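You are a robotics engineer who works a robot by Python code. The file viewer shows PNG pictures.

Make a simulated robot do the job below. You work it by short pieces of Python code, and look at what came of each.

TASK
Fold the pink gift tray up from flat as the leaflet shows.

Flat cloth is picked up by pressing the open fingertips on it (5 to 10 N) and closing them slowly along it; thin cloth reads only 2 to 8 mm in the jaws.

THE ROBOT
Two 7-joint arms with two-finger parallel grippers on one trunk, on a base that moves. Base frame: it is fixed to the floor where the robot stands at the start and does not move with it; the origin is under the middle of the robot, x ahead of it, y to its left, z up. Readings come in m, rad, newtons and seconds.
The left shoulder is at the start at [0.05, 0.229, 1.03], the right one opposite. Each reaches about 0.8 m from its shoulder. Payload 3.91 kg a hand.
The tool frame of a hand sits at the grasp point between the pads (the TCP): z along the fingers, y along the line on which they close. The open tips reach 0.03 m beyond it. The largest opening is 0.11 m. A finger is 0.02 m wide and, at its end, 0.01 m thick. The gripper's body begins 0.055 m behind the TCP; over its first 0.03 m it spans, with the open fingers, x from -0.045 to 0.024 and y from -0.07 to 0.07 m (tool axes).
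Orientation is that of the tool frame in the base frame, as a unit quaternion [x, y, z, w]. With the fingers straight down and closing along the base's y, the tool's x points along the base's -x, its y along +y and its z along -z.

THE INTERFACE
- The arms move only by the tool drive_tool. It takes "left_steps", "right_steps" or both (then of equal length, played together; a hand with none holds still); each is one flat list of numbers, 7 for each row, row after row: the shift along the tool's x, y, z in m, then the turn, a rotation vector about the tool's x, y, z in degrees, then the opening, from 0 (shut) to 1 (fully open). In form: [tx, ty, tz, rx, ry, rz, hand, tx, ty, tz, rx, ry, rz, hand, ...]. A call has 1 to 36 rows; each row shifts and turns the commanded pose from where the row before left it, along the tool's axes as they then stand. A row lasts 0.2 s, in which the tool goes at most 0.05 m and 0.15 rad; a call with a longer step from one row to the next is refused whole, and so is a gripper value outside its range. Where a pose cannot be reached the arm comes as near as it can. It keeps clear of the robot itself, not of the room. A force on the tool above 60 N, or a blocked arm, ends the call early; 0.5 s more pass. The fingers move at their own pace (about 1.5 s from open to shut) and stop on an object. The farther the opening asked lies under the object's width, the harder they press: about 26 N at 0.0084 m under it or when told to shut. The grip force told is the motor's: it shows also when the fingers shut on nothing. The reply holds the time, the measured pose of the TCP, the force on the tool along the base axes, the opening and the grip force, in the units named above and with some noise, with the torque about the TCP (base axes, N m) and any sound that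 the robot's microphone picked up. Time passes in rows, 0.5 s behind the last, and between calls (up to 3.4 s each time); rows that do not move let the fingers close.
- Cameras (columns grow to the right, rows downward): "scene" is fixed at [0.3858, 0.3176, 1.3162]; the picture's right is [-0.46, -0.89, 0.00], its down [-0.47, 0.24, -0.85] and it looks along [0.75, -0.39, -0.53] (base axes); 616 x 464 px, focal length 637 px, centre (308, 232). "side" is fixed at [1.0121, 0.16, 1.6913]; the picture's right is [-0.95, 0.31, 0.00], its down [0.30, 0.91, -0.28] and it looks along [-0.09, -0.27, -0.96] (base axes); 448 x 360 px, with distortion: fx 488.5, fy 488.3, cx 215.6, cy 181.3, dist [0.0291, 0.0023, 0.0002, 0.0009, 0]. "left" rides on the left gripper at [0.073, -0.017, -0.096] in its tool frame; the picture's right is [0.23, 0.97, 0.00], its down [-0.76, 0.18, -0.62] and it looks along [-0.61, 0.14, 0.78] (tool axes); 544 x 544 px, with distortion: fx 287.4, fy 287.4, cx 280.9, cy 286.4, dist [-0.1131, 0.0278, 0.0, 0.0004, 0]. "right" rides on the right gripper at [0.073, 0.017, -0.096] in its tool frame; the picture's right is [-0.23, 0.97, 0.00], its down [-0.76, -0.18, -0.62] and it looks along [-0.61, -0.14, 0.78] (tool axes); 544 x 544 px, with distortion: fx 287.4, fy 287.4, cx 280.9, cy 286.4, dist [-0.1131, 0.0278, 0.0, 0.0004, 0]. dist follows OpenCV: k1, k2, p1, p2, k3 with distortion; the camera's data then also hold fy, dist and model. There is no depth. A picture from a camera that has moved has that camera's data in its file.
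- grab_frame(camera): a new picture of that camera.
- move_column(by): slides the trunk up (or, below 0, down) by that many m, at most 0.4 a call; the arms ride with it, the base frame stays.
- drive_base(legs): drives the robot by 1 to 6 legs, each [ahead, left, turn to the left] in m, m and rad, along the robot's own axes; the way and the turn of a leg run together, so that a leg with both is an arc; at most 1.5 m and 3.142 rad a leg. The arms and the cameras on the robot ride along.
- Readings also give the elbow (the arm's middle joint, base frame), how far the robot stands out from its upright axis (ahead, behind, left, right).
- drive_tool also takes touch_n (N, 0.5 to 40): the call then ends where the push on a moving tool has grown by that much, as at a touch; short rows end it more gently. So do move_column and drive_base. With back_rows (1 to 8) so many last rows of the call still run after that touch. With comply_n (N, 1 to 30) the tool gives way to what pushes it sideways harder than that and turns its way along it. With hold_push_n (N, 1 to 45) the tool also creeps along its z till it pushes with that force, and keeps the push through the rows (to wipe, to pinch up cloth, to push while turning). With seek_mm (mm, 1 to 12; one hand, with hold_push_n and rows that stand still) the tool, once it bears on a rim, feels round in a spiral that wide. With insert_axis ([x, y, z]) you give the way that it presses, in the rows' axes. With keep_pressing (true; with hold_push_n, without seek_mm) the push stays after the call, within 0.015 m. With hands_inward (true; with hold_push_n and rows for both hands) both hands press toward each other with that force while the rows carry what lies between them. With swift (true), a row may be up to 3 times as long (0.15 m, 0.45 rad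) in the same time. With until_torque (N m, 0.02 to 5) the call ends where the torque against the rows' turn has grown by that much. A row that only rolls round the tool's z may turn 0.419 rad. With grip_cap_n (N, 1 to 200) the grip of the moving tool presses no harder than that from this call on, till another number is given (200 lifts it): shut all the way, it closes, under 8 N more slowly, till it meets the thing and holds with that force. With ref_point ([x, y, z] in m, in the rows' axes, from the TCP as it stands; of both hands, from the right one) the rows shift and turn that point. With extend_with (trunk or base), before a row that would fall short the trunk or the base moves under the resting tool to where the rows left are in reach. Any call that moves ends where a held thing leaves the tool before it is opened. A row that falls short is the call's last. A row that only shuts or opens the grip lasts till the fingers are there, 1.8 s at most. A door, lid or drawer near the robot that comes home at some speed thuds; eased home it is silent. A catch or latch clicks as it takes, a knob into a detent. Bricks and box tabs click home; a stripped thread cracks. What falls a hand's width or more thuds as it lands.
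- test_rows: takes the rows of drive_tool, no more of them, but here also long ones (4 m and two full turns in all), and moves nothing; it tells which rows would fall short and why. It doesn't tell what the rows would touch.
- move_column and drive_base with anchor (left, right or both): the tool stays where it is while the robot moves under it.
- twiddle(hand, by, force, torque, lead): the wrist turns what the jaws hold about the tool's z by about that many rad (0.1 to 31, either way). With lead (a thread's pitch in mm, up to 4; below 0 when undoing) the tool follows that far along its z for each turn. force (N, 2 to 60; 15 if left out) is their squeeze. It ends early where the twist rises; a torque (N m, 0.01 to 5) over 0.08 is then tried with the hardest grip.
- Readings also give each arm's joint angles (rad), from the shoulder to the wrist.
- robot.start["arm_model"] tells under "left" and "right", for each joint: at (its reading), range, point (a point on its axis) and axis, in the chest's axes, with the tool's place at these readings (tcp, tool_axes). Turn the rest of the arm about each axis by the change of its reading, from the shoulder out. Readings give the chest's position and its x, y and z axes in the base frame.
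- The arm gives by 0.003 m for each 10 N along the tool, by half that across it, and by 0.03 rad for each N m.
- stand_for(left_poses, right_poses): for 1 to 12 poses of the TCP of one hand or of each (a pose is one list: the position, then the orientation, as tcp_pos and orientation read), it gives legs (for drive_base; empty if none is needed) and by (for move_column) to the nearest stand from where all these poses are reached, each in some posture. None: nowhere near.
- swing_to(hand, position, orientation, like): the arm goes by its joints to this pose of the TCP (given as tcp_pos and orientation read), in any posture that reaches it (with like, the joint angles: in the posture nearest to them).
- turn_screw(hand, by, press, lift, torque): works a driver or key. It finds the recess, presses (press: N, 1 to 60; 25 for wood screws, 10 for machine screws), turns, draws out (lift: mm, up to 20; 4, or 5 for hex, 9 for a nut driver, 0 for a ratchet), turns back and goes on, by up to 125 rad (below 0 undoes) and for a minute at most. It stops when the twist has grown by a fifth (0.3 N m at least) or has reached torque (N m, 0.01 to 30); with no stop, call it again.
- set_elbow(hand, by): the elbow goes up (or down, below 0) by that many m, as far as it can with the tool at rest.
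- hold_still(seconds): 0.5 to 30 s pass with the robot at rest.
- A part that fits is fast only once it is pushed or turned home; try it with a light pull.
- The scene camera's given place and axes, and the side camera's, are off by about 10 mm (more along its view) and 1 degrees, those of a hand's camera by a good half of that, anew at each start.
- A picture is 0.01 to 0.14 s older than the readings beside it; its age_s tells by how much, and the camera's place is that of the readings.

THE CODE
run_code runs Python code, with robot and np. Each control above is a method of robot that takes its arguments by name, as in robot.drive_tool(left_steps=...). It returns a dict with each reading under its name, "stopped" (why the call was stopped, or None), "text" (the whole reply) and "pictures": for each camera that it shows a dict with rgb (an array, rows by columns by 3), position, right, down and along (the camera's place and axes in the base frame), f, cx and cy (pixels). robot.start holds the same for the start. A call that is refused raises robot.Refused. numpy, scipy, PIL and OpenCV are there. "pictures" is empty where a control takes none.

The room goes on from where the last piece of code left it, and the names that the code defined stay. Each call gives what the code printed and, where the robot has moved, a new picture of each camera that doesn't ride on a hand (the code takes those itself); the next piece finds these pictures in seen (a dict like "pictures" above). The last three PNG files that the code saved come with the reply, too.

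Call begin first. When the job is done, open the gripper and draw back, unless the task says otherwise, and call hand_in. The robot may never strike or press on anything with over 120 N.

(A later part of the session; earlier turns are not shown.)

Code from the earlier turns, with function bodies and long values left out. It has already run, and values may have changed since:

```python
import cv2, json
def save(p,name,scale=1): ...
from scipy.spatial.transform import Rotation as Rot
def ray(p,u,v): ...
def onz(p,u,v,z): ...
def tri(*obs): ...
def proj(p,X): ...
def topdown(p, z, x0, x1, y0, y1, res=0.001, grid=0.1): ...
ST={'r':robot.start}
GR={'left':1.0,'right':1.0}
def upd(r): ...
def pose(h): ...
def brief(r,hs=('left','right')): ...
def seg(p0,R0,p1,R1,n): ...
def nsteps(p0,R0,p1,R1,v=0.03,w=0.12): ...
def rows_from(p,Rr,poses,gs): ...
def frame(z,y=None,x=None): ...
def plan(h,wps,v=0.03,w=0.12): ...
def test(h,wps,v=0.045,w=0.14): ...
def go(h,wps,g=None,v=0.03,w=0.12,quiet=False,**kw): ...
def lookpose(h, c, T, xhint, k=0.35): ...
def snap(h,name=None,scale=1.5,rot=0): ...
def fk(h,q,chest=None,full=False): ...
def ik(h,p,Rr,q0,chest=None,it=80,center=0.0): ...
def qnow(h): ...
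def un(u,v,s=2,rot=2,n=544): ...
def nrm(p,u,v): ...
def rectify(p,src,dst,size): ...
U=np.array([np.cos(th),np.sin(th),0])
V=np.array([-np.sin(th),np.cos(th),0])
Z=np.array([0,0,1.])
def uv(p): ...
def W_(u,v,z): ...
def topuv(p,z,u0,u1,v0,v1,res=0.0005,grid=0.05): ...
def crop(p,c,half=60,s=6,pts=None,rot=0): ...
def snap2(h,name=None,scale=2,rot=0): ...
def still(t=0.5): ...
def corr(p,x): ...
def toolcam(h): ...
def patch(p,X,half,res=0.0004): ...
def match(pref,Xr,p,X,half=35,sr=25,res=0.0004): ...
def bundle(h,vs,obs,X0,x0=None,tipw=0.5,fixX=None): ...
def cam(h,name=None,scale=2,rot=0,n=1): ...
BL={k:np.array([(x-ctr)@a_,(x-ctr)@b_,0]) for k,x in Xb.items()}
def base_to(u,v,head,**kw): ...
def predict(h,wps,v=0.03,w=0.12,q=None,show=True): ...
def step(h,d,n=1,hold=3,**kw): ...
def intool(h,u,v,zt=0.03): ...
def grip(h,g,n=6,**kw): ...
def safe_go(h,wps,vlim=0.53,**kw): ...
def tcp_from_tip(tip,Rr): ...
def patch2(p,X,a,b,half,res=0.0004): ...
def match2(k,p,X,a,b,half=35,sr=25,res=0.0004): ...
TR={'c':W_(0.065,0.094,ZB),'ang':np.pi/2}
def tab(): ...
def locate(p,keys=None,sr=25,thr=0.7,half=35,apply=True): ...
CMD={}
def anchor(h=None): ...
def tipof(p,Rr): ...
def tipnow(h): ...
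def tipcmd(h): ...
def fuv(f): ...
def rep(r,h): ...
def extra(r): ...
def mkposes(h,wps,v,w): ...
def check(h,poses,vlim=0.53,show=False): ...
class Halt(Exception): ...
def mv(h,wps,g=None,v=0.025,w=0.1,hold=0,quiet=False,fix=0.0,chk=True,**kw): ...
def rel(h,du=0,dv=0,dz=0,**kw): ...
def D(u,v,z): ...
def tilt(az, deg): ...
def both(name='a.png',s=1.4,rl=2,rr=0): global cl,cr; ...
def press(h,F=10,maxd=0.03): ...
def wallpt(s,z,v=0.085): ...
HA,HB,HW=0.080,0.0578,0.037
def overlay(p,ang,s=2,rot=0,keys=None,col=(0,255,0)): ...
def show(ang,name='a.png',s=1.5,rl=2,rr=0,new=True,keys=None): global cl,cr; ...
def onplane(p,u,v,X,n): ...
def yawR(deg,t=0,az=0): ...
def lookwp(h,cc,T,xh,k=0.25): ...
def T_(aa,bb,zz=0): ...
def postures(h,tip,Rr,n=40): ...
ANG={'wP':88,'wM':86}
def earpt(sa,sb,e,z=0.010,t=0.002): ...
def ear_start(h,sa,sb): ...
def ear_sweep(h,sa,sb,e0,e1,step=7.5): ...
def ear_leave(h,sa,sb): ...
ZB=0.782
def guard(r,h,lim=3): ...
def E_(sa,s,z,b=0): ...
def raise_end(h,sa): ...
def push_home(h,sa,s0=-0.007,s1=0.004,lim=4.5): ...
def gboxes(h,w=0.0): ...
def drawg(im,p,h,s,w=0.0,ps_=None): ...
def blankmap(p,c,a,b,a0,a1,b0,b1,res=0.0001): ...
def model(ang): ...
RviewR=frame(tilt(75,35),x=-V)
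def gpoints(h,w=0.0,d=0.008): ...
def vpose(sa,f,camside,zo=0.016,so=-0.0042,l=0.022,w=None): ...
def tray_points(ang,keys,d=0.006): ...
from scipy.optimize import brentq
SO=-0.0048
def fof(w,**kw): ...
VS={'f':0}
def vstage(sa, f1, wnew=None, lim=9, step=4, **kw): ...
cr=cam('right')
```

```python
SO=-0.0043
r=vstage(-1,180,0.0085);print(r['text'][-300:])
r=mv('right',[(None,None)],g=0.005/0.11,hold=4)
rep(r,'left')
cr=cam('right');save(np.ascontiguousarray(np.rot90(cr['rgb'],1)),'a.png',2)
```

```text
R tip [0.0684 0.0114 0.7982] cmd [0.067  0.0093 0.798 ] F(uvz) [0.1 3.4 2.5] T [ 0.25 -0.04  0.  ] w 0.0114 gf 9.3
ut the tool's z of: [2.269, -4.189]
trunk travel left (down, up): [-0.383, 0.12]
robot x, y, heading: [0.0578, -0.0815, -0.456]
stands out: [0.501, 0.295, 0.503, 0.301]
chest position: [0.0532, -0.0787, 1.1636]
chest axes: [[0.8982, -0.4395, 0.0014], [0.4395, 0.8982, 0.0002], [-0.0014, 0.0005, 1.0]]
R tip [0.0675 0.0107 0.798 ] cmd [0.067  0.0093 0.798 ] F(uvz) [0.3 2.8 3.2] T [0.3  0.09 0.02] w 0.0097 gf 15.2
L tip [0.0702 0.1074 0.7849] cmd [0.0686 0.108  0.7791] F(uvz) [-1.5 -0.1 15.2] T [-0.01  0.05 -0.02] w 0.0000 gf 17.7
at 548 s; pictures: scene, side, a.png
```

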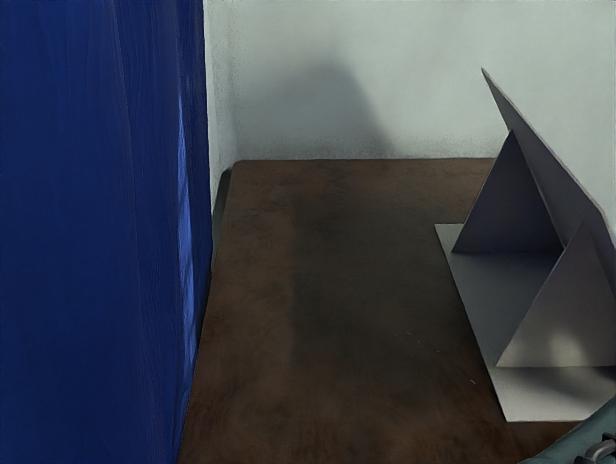

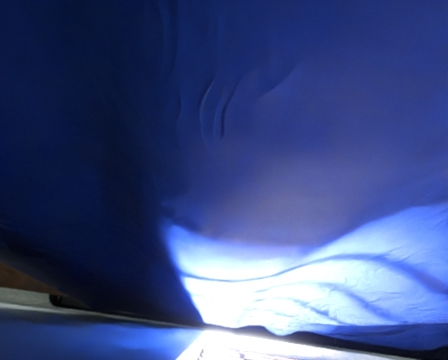

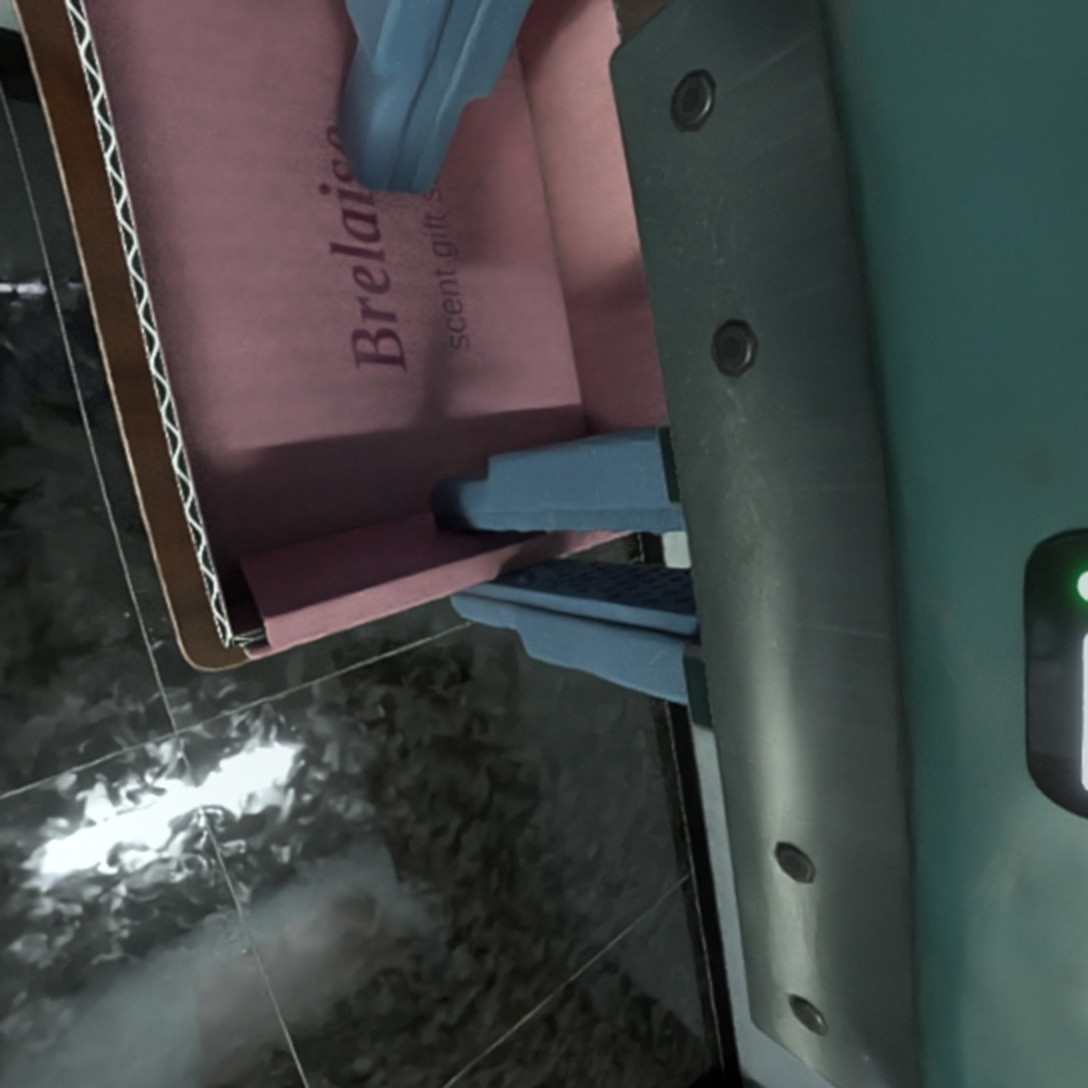

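```python
def bright(im,g=0.6): return (255*(im/255.)**g).astype(np.uint8)
def zoomrot(im,box,s,rot):
    im=np.ascontiguousarray(np.rot90(im,rot));x0,y0,x1,y1=box
    return cv2.resize(im[y0:y1,x0:x1],None,fx=s,fy=s,interpolation=cv2.INTER_CUBIC)
a1=bright(zoomrot(cr['rgb'],(80,220,260,350),5,1))
o=overlay(cr,dict(ANG,N=90,fN=180),5,1,keys=['base','N','fN','wP'])
save(np.hstack([a1,bright(o[1100:1750,400:1300])]),'a.png')
def unrot(u,v,s=2,n=544):
    u=(u+0.5)/s-0.5;v=(v+0.5)/s-0.5;return (n-1-v,u)
c,a,b=tab()
for px,z in (((242,557),0.001),((420,513),0.001),((272,645),0.039),((246,657),0.039),((230,640),0.037)):
    X=onz(cr,*unrot(*px),ZB+z)-c;print(px,'s',HA+X@a,'b',X@b)
locate(cr,['txt','s3'],apply=False)
print(match2('txt',cr,c+BL['txt'][0]*a+BL['txt'][1]*b,a,b)[0]-(c+BL['txt'][0]*a+BL['txt'][1]*b),U,V)
```

```text
(242, 557) s 0.010618462358164965 b 0.04947991938791244
(420, 513) s 0.010983883151124765 b 0.0063835175528997035
(272, 645) s -0.001556753108125225 b 0.05326553934169698
(246, 657) s -0.0021196635575442824 b 0.05747584839611336
(230, 640) s 0.0008839437952467416 b 0.05887208979649119
too few ['txt']
[-0.0007 -0.0014  0.    ] [ 0.8988 -0.4384  0.    ] [0.4384 0.8988 0.    ]
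at 548 s; pictures: a.png
```

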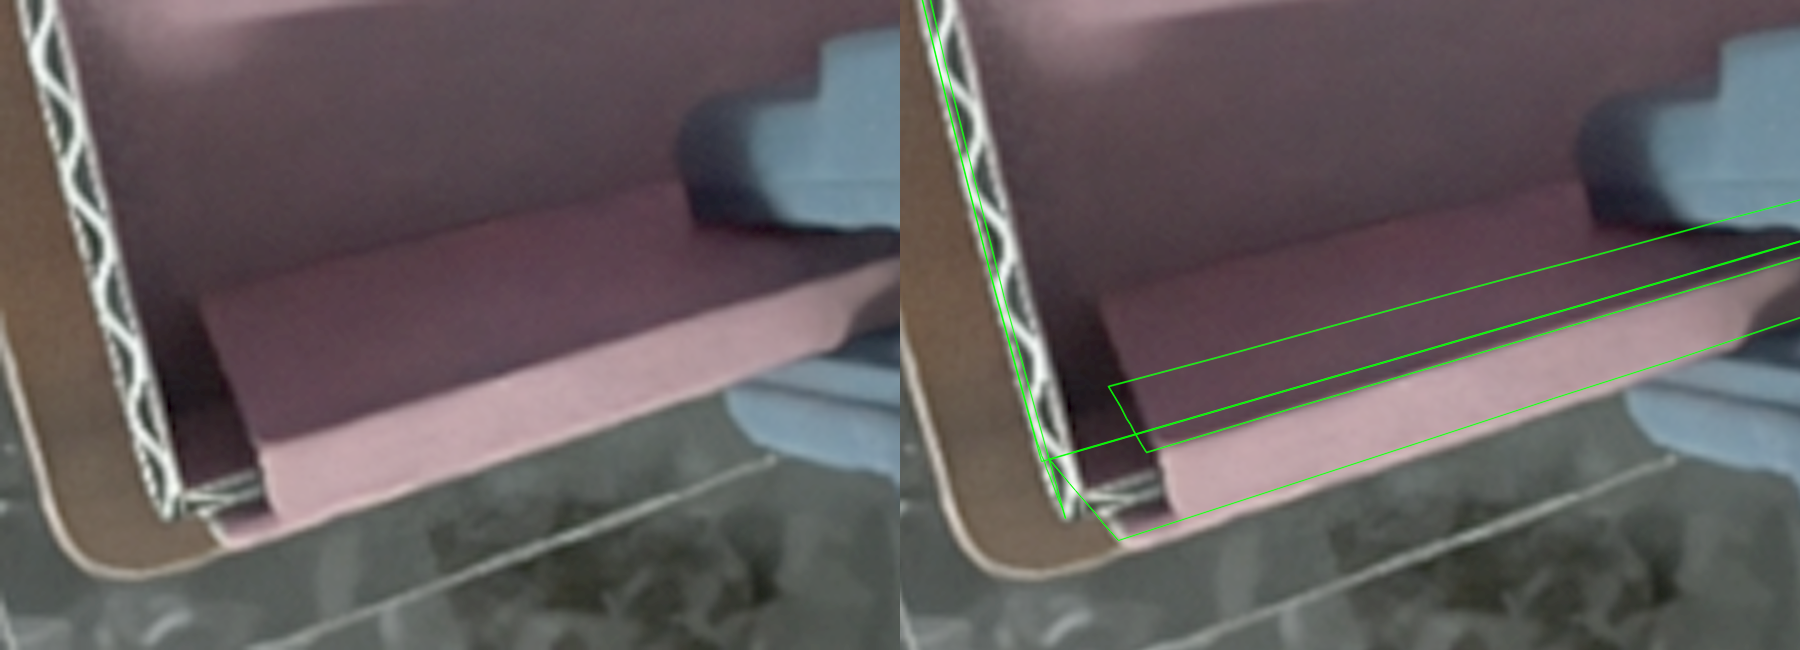

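```python
Rv_=CMD['right'][1]
r=mv('right',[(E_(-1,0.002,0.016),None)],g=0.0165/0.11,hold=2,v=0.002)
r=mv('right',[(E_(-1,0.0037,0.016),None),(E_(-1,0.0037,0.006),None)],hold=3,v=0.0015)
r=mv('right',[(E_(-1,0.0018,0.006),None)],hold=1,v=0.001,quiet=True)
r=mv('right',[(None,None)],g=0.012/0.11,hold=3)
r=mv('right',[(E_(-1,0.0005,0.006),None)],hold=1,v=0.001,quiet=True)
r=mv('right',[(None,None)],g=0.008/0.11,hold=3)
r=mv('right',[(None,None)],g=0.0045/0.11,hold=3)
rep(r,'left')
cr=cam('right');o=overlay(cr,dict(ANG,N=90,fN=180),5,1,keys=['base','N','fN','wP'])
save(np.hstack([bright(zoomrot(cr['rgb'],(80,220,260,350),5,1)),bright(o[1100:1750,400:1300])]),'a.png')
```

```text
R tip [0.0675 0.0105 0.7983] cmd [0.067  0.0113 0.798 ] F(uvz) [0.5 0.8 0.6] T [ 0.03  0.01 -0.01] w 0.0161 gf 0.5
R tip [0.0666 0.0125 0.7865] cmd [0.067 0.013 0.788] F(uvz) [-0.5 -0.4  1.1] T [ 0.02  0.03 -0.02] w 0.0164 gf 1.2
R tip [0.0686 0.0115 0.787 ] cmd [0.067  0.0111 0.788 ] F(uvz) [-0.7  2.   0.8] T [0.14 0.   0.02] w 0.0137 gf 3.4
  !! stopped in row 4 (right hand): the held thing left the tool; the commanded pose is now the measured one
R tip [0.0684 0.0092 0.7876] cmd [0.0684 0.0092 0.7876] F(uvz) [1.1 1.  2.2] T [-0.01 -0.03  0.01] w 0.0083 gf 0.2
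Traceback (most recent call last):
  File "code78", line 8, in <module>
    r=mv('right',[(None,None)],g=0.008/0.11,hold=3)
  File "code41", line 44, in mv
    if 'touch_n' not in kw: rep(r,h);raise Halt('stopped')
                                     ^^^^^^^^^^^^^^^^^^^^^
Halt: stopped
at 555 s; pictures: scene, side
```

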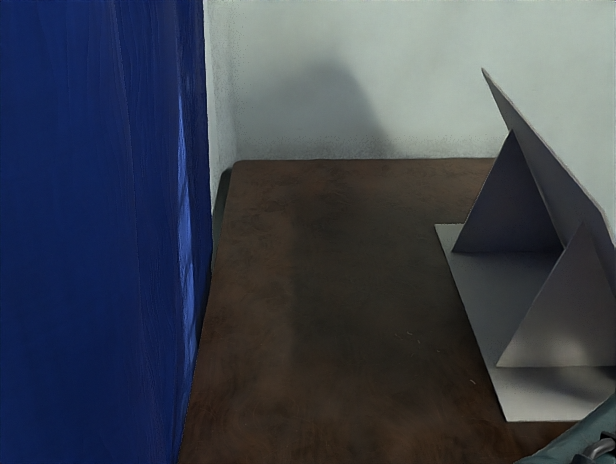

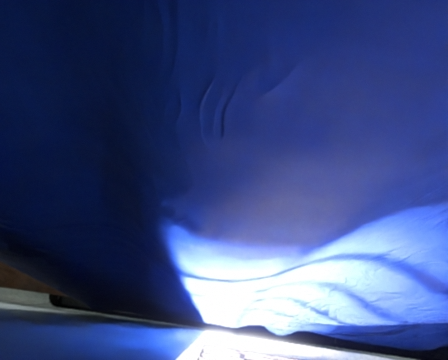

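```python
print(ST['r']['text'])
cr=cam('right');o=overlay(cr,dict(ANG,N=90,fN=180),5,1,keys=['base','N','fN','wP'])
save(np.hstack([bright(zoomrot(cr['rgb'],(80,220,260,350),5,1)),bright(o[1100:1750,400:1300])]),'a.png')
```

```text
t: 555.0
left_tcp_pos: [0.5195, -0.144, 0.8136]
left_orientation: [0.833, 0.522, -0.155, 0.102]
left_contact_force: [-0.2, 0.1, 2.8]
left_mean force: [-1.15, 0.77, 14.87]
left_ft_torque: [0.01, 0.05, 0.05]
left_grip_width: 0.0
left_grasp_force: 18.0
left_joint angles: [0.97, 0.789, -1.318, 1.705, 1.382, -1.154, -0.744]
left_elbow: [0.4682, 0.1995, 1.0378]
right_tcp_pos: [0.4705, -0.2418, 0.8176]
right_orientation: [0.228, 0.974, 0.001, 0.0]
right_contact_force: [-0.3, -1.2, -0.1]
right_mean force: [1.47, 0.4, 2.2]
right_ft_torque: [-0.02, -0.02, 0.01]
right_grip_width: 0.0083
right_grasp_force: 0.2
right_joint angles: [1.065, 0.096, -1.391, 1.356, 1.054, -1.574, 1.215]
right_elbow: [0.2411, -0.4351, 1.0169]
right joints allow a turn about the tool's z of: [2.269, -4.189]
trunk travel left (down, up): [-0.384, 0.119]
robot x, y, heading: [0.0578, -0.0815, -0.456]
stands out: [0.502, 0.295, 0.504, 0.301]
chest position: [0.0542, -0.0807, 1.1638]
chest axes: [[0.8983, -0.4395, 0.0004], [0.4395, 0.8983, 0.0001], [-0.0004, 0.0001, 1.0]]
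stopped in row 4 (right hand): the held thing left the tool; the commanded pose is now the measured one
at 555 s; pictures: a.png
```

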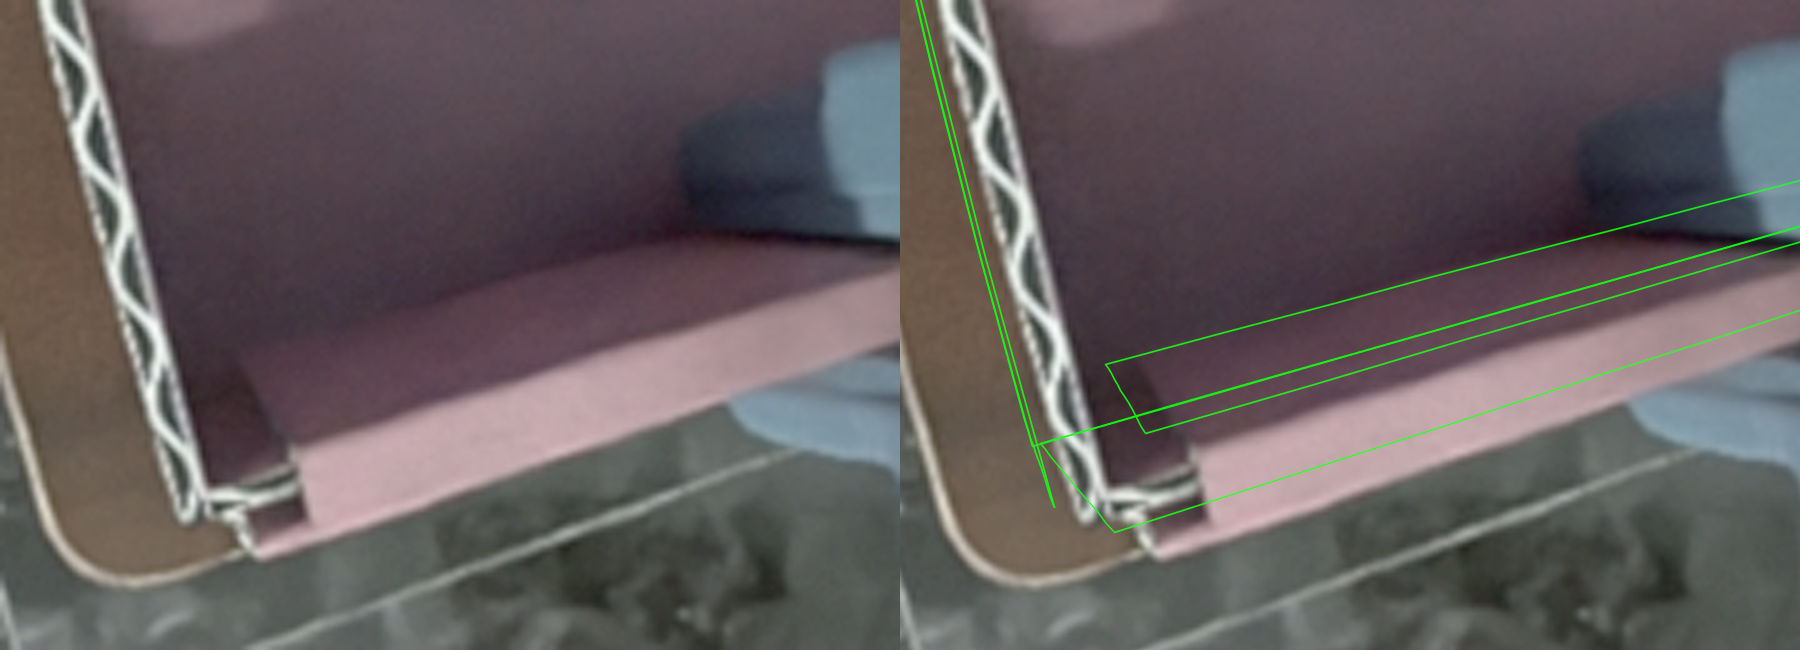

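```python
anchor()
r=rel('left',dz=-0.002,v=0.001,hold=3)
def sq(h,w,n=5):
    GR[h]=w/0.11
    r=upd(robot.drive_tool(**{h+'_steps':[0,0,0,0,0,0,GR[h]]*n}));extra(r)
    if r['stopped']:anchor()
    rep(r,h);return r
sq('right',0.0045)
sq('right',0.0015)
cr=cam('right');z1=bright(zoomrot(cr['rgb'],(80,220,260,350),5,1))
sq('right',0.03)
r=still(2);extra(r)
cr=cam('right');z2=bright(zoomrot(cr['rgb'],(80,220,260,350),5,1))
save(np.hstack([z1,z2]),'a.png')
```

```text
L tip [0.0699 0.1076 0.7855] cmd [0.0699 0.1076 0.7837] F(uvz) [-1.4  0.8  6.7] T [ 0.    0.04 -0.02] w 0.0000 gf 18.3
R tip [0.0685 0.0091 0.7871] cmd [0.0684 0.0092 0.7876] F(uvz) [-0.7 -0.8 -0.2] T [-0.02  0.01  0.05] w 0.0065 gf 4.1
R tip [0.0687 0.0092 0.7872] cmd [0.0684 0.0092 0.7876] F(uvz) [-0.3 -1.4 -0. ] T [-0.04  0.02  0.07] w 0.0065 gf 4.6
R tip [0.0675 0.0093 0.7883] cmd [0.0684 0.0092 0.7876] F(uvz) [ 0.3 -0.4 -0.2] T [-0.01  0.02  0.04] w 0.0306 gf 0.1
at 568 s; pictures: scene, side, a.png
```

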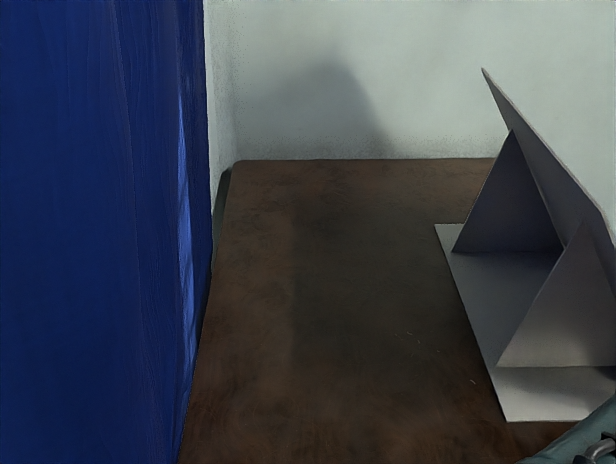

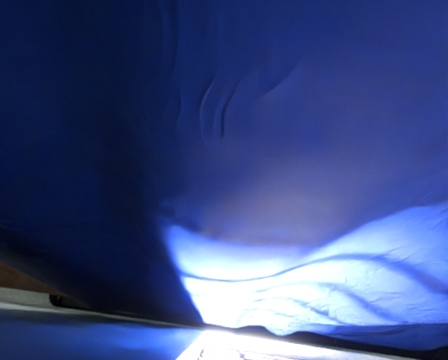

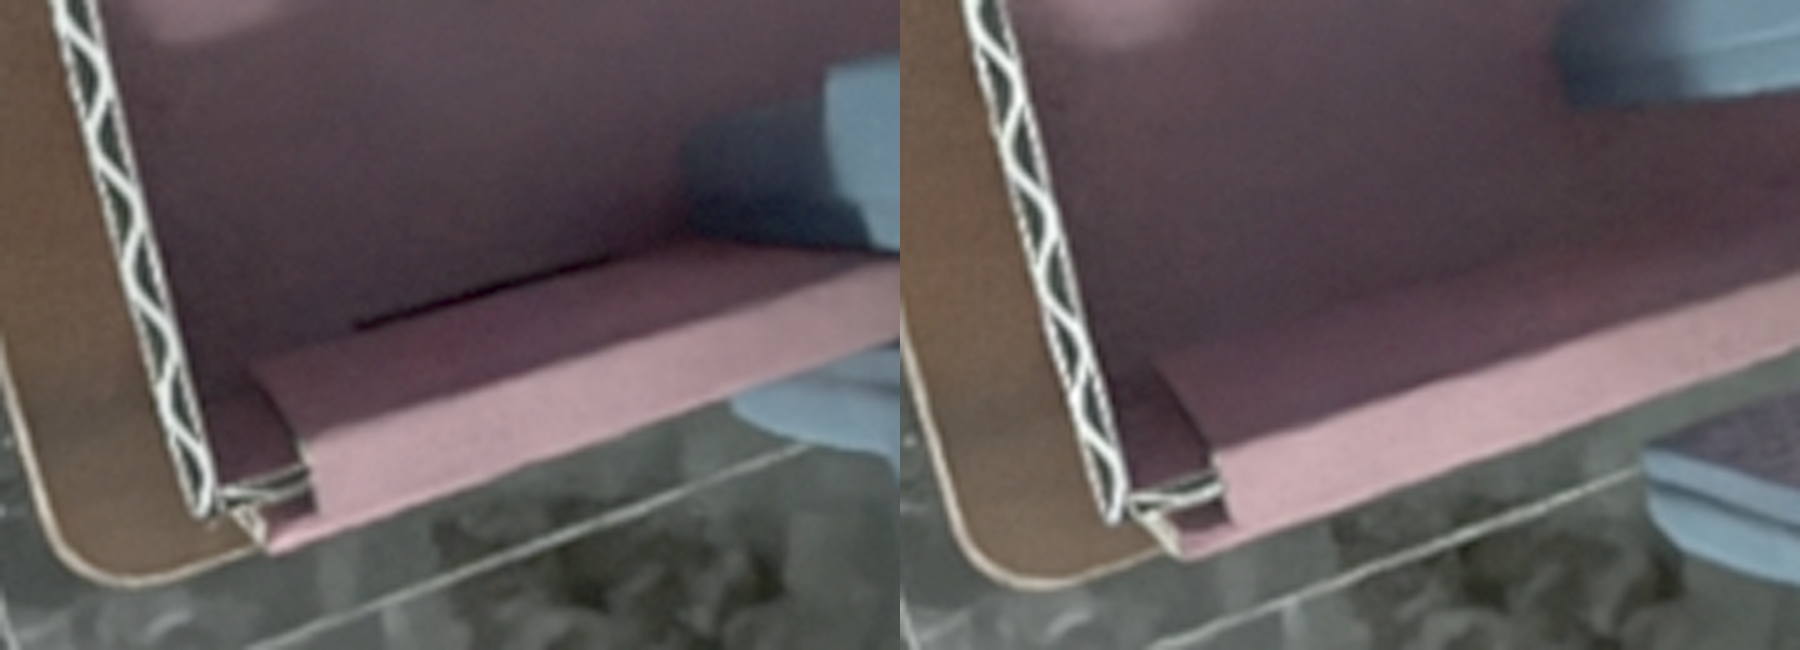

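```python
rel('right',dz=0.05,v=0.008,fix=0.5)
mv('right',[((0.05,-0.08,0.89),None),((0.03,-0.17,0.90),RviewR)],g=0.0,fix=0.5)
rel('left',dz=0.02,v=0.005,fix=1.0,hold=1)
mv('left',[((0.067,0.10,0.88),None)],v=0.012)
mv('left',[((0.062,0.085,0.89),yawR(180))],g=1.0,fix=0.5,w=0.13,hold=2)
ANG.update(N=90,fN=180)
cl=cam('left');locate(cl,['s3','s4','txt'],sr=15,half=30,thr=0.6)
save(np.hstack([cv2.resize(np.ascontiguousarray(np.rot90(cl['rgb'],2)),None,fx=1.6,fy=1.6,interpolation=cv2.INTER_CUBIC),overlay(cl,ANG,1.6,2)]),'a.png')
```

```text
R tip [0.0673 0.0073 0.838 ] cmd [0.0678 0.0082 0.8378] F(uvz) [ 0.8 -0.3 -0.2] T [0.03 0.04 0.01] w 0.0306 gf 0.0
R tip [ 0.0313 -0.167   0.9013] cmd [ 0.0307 -0.1685  0.9006] F(uvz) [-0.7  0.3 -1.3] T [ 0.01 -0.   -0.01] w 0.0000 gf 17.8
L tip [0.072  0.1073 0.8028] cmd [0.072  0.1073 0.8028] F(uvz) [ 0.1  0.2 -0.1] T [-0.01 -0.03  0.01] w 0.0000 gf 17.8
L tip [0.0668 0.1005 0.8802] cmd [0.067 0.1   0.88 ] F(uvz) [0.3 0.7 0.7] T [ 0.01  0.   -0.01] w 0.0000 gf 17.8
L tip [0.0593 0.0856 0.8885] cmd [0.0607 0.0853 0.8893] F(uvz) [-0.1 -0.   0.2] T [-0.03 -0.   -0.01] w 0.1099 gf 0.0
tray at [0.0692 0.085 ] ang 90.27 n 3 res mm {'s3': 0.5, 's4': 0.7, 'txt': 0.8}
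at 581 s; pictures: scene, side, a.png
```

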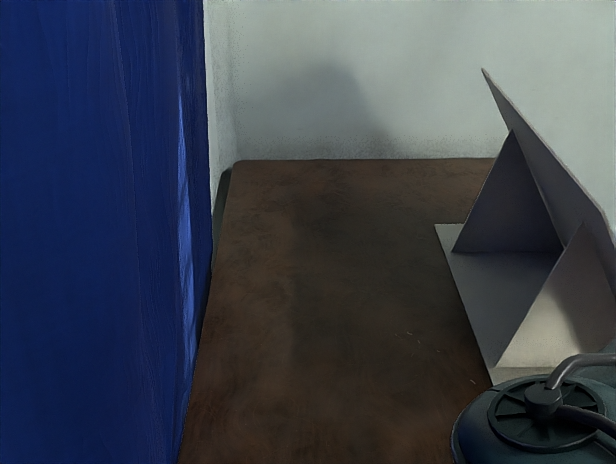

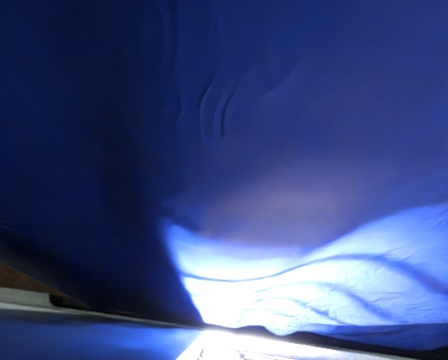

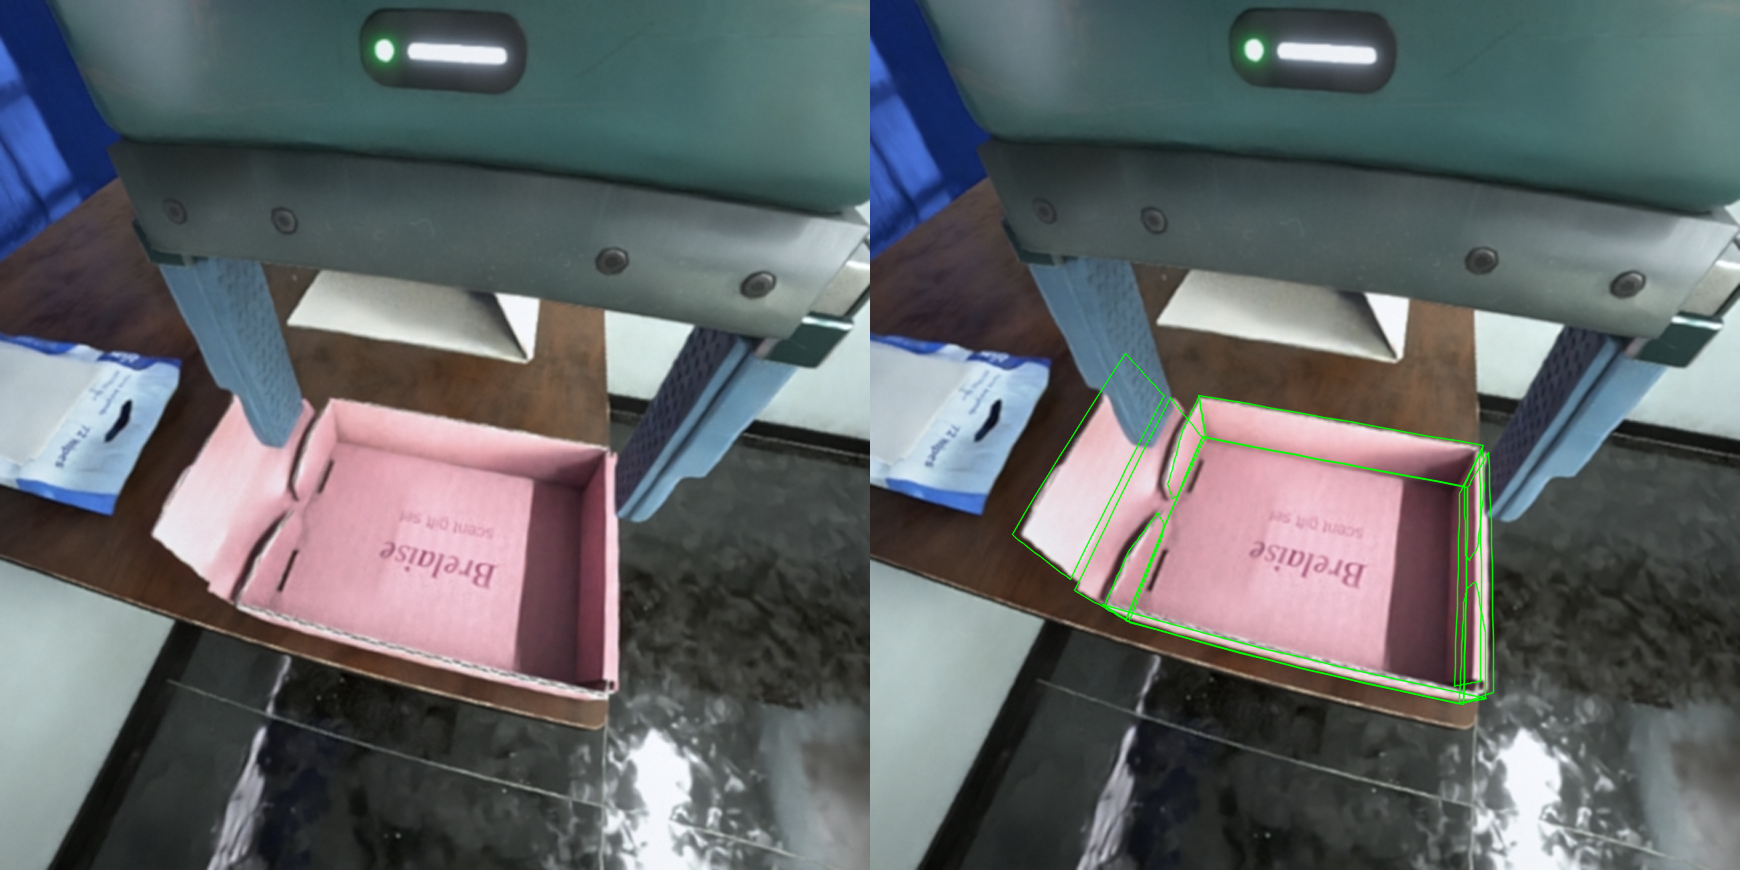

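```python
c,a,b=tab()
RA=frame(-Z*np.cos(np.radians(2))-b*np.sin(np.radians(2)),x=a)
mv('left',[(T_(0,0.061,0.105),RA),(T_(0,0.061,0.075),RA)],g=0.3,fix=0.5,hold=1)
mv('left',[(T_(0,0.0592,0.012),None)],v=0.01,hold=1,fix=0.5)
r=grip('left',0.0,n=5,grip_cap_n=15)
rel('left',dz=0.035,v=0.006)
R0=CMD['left'][1]
wps=[((0.0,0.065,0.835),None),(None,Rot.from_rotvec([0,0,np.pi/2])*R0),(None,Rot.from_rotvec([0,0,np.pi])*R0),((0.09,0.084,0.825),None),((0.124,0.084,0.815),frame(tilt(180,2),x=-V))]
mv('left',wps,v=0.015,w=0.08,fix=0.5)
both('a.png',rr=2)
mv('left',[((0.124,0.084,0.7945),None)],v=0.004,hold=2)
r=grip('left',0.25,n=4,grip_cap_n=200)
rel('left',du=-0.003,dz=0.06,v=0.01,quiet=True)
mv('left',[((0.09,0.085,0.89),None),((0.06,0.085,0.89),yawR(180))],g=1.0,fix=0.5,w=0.13,hold=2)
TR['c']=W_(0.066,0.085,ZB);TR['ang']=-np.pi/2
cl=cam('left');locate(cl,['s3','s4','txt'],sr=18,half=30,thr=0.6)
show(ANG,'b.png',rr=2)
```

```text
L tip [0.0095 0.0877 0.858 ] cmd [0.0089 0.0862 0.8575] F(uvz) [ 0.2  1.  -0.5] T [-0.02  0.    0.01] w 0.0330 gf 0.1
L tip [0.0073 0.0865 0.7954] cmd [0.0087 0.0856 0.7947] F(uvz) [0.1 0.  0.3] T [-0.03  0.01  0.02] w 0.0330 gf 0.0
grip 0.0007 26.3 [-0.06, 0.1, 0.13] None
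L tip [0.0099 0.0861 0.8286] cmd [0.0087 0.0856 0.8297] F(uvz) [-0.3  1.1 -0.7] T [0.03 0.03 0.01] w 0.0007 gf 26.0
L tip [0.1251 0.0833 0.8161] cmd [0.1246 0.0837 0.8156] F(uvz) [ 1.2  0.7 -0.1] T [-0.02  0.01  0.  ] w 0.0007 gf 25.7
L tip [0.124  0.0831 0.7951] cmd [0.124  0.084  0.7945] F(uvz) [0.5 0.7 1.6] T [0.04 0.02 0.01] w 0.0007 gf 25.6
grip 0.0282 0.1 [0.16, 0.13, 0.59] None
L tip [0.0587 0.0848 0.8896] cmd [0.0594 0.0849 0.8898] F(uvz) [-0.3 -0.2 -0.1] T [ 0.02 -0.04  0.01] w 0.1101 gf 0.1
tray at [0.067  0.0832] ang -90.17 n 2 res mm {'s4': 0.5, 'txt': 0.5}
at 611 s; pictures: scene, side, a.png, b.png
```

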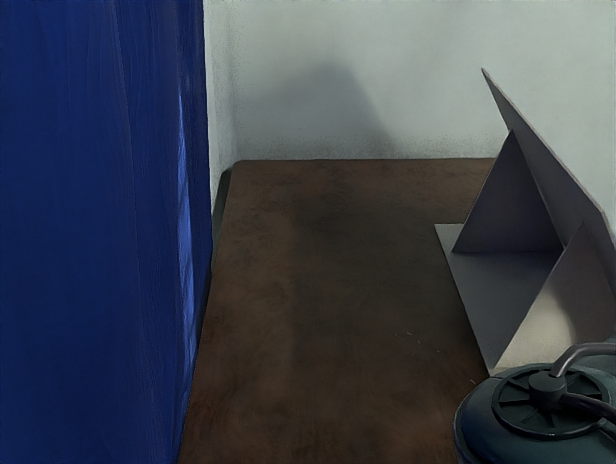

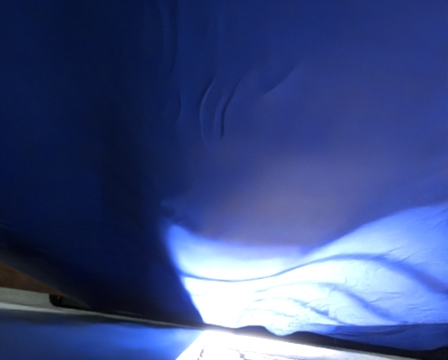

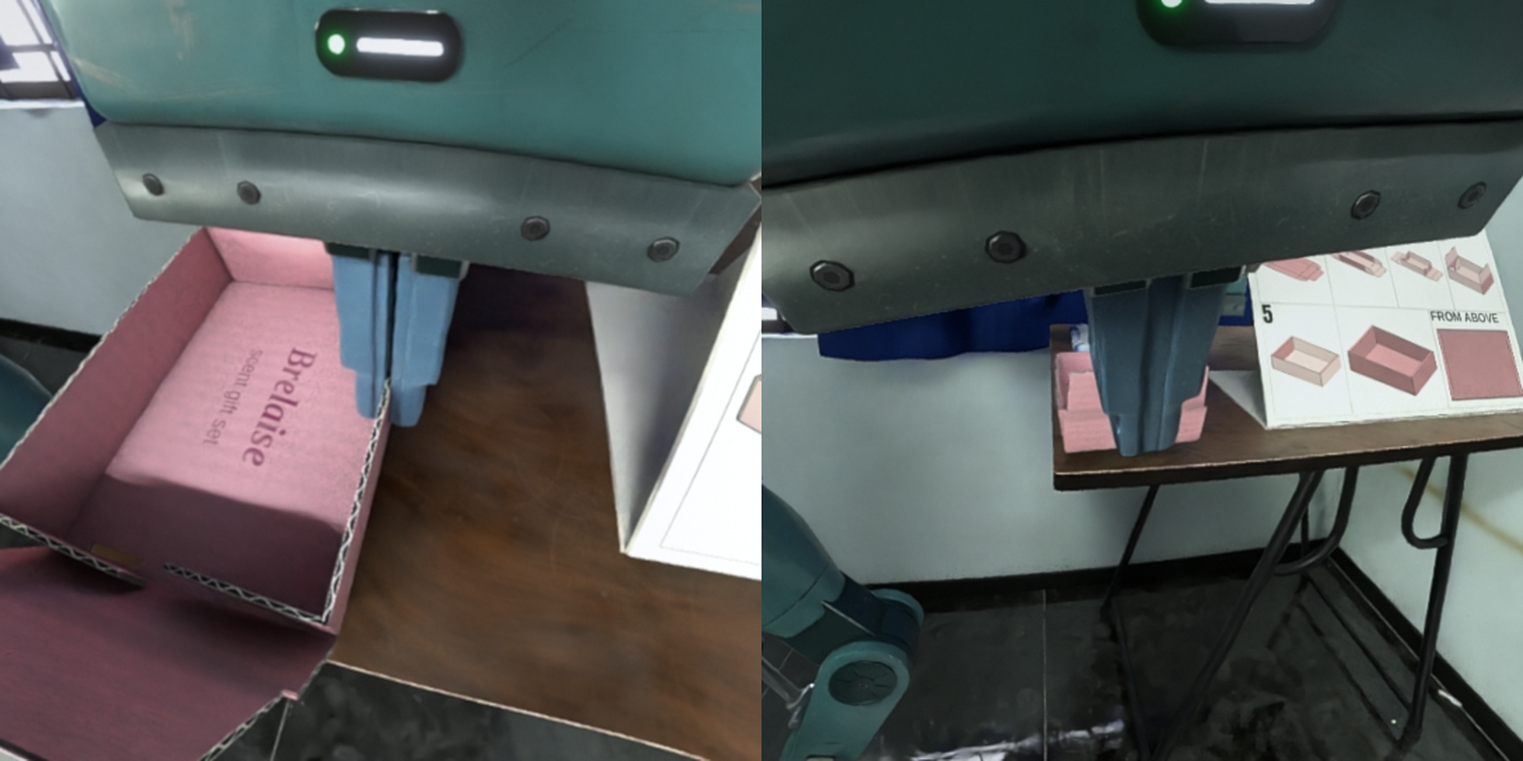

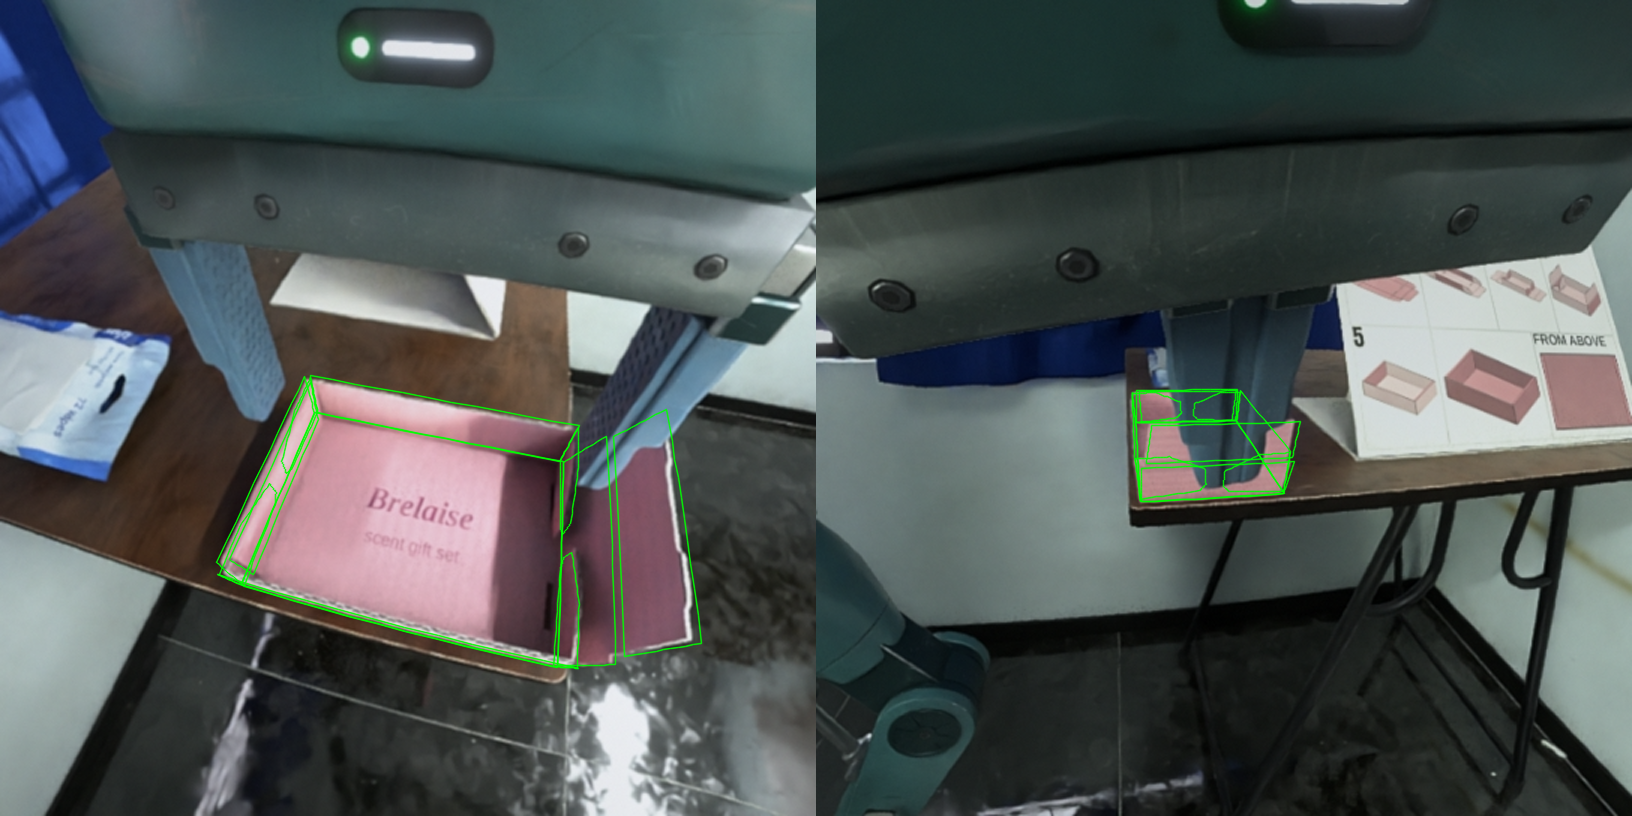

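```python
RH3=frame(tilt(-90,27),x=V)
mv('left',[((0.067,0.105,0.88),RH3)],g=0.0,fix=0.5,hold=3)
mv('left',[((0.067,0.105,0.802),RH3)],v=0.012,fix=0.5,hold=1)
press('left',14)
TR['c']=W_(0.067,0.0855,ZB)
t0,R0,op=vpose(1,0,-1)
mv('right',[((0.06,-0.12,0.85),frame(tilt(90,65),x=-V-U)),(E_(1,-0.07,0.0405),R0)],g=0.048/0.11,fix=0.7,hold=2)
mv('right',[(E_(1,-0.035,0.0405),R0)],v=0.008,fix=0.5,hold=2)
mv('right',[(E_(1,-0.016,0.0405),R0),(E_(1,-0.007,0.0405),R0)],v=0.003,hold=3)
cr=cam('right');save(overlay(cr,dict(ANG,F=87),2,1),'b.png')
```

```text
L tip [0.0671 0.1043 0.8774] cmd [0.0671 0.1047 0.8787] F(uvz) [ 0.3  0.2 -0.2] T [-0.   -0.01  0.01] w 0.0000 gf 20.2
L tip [0.0686 0.1038 0.8021] cmd [0.0678 0.1044 0.8021] F(uvz) [-0.2 -0.7 -0.3] T [-0.01 -0.02  0.  ] w 0.0000 gf 20.4
  !! stopped in row 13 (left hand): the force on the tool changed by as much as was asked; the commanded pose now lies on the row's line, as far along as the tool got
L tip [0.0668 0.1048 0.785 ] cmd [0.0673 0.1058 0.7801] F(uvz) [-3.2  2.  13.8] T [ 0.01  0.12 -0.02] w 0.0000 gf 20.4
R tip [ 0.0651 -0.0641  0.8211] cmd [ 0.0655 -0.0642  0.8216] F(uvz) [-0.   0.2 -0.5] T [-0.    0.03  0.01] w 0.0480 gf 0.0
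R tip [ 0.0674 -0.0288  0.8235] cmd [ 0.067  -0.0291  0.823 ] F(uvz) [-0.   0.2  0.2] T [0.02 0.02 0.01] w 0.0480 gf 0.1
R tip [ 0.0661 -0.0016  0.8237] cmd [ 0.0667 -0.0015  0.8225] F(uvz) [ 0.2 -0.1  0.4] T [ 0.03 -0.01 -0.01] w 0.0480 gf 0.2
at 637 s; pictures: scene, side, b.png
```

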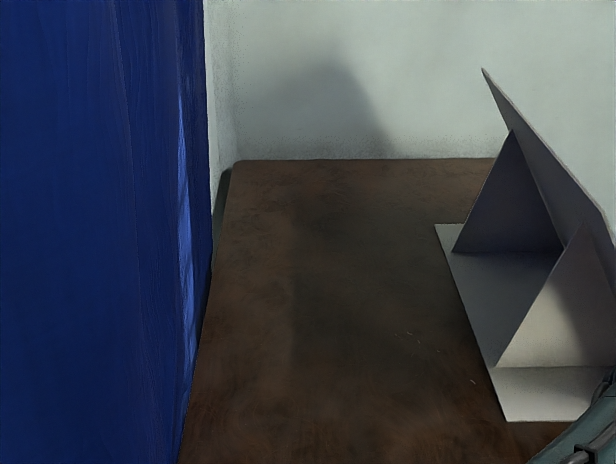

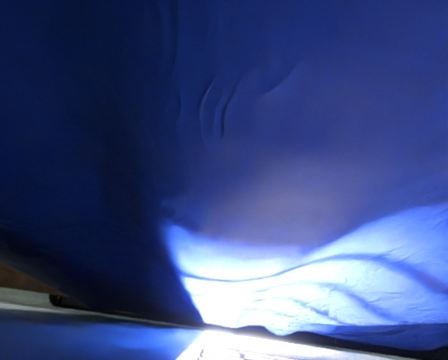

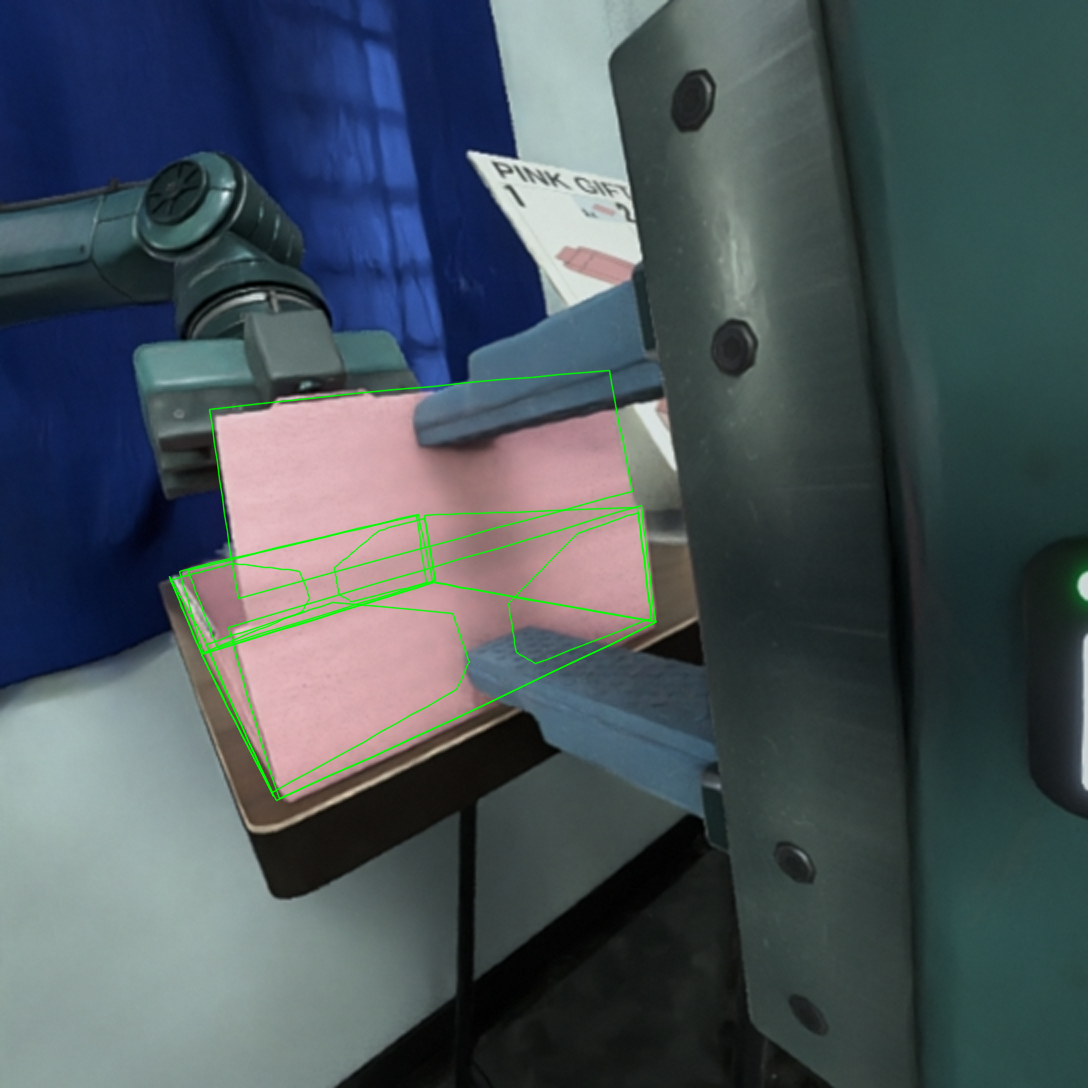

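```python
SO=-0.0050;VS['f']=0
vstage(1,20);vstage(1,40)
for w_ in (0.044,0.040,0.036,0.032,0.028,0.024):
    vstage(1,fof(w_),w_)
rep(ST['r'],'left')
show(dict(ANG,F=90,fF=VS['f']),'a.png',rr=1)
```

```text
R tip [0.0658 0.0036 0.8242] cmd [0.0668 0.0047 0.8216] F(uvz) [-0.3 -0.7  0. ] T [0.   0.   0.02] w 0.0478 gf 0.1
R tip [0.0655 0.008  0.8223] cmd [0.0668 0.0087 0.8206] F(uvz) [ 0.1 -1.4  0.7] T [0.05 0.   0.01] w 0.0477 gf 0.1
R tip [0.0671 0.0117 0.8173] cmd [0.0668 0.0126 0.8164] F(uvz) [ 0.9 -0.6  2. ] T [ 0.08 -0.02 -0.07] w 0.0444 gf 0.9
R tip [0.0655 0.0143 0.8132] cmd [0.0668 0.0141 0.8127] F(uvz) [ 0.3 -0.1  2. ] T [0.05 0.01 0.03] w 0.0399 gf 0.7
R tip [0.0665 0.0135 0.8101] cmd [0.0668 0.0144 0.8094] F(uvz) [-0.8 -0.   1.6] T [0.07 0.04 0.06] w 0.0362 gf 0.9
R tip [0.0669 0.0148 0.8049] cmd [0.0668 0.014  0.8066] F(uvz) [-0.1 -0.   0.9] T [ 0.01 -0.    0.01] w 0.0322 gf 0.7
R tip [0.0676 0.0125 0.8046] cmd [0.0668 0.0131 0.8042] F(uvz) [-0.6 -0.4  0.8] T [-0.01  0.04  0.01] w 0.0262 gf 1.6
R tip [0.0677 0.0122 0.8022] cmd [0.0668 0.0118 0.8022] F(uvz) [-0.5  1.3  1.6] T [0.05 0.   0.01] w 0.0241 gf 1.9
L tip [0.0674 0.1045 0.785 ] cmd [0.0673 0.1058 0.7801] F(uvz) [-1.7  1.3 13.1] T [-0.07  0.05 -0.03] w 0.0000 gf 20.4
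at 661 s; pictures: scene, side, a.png
```

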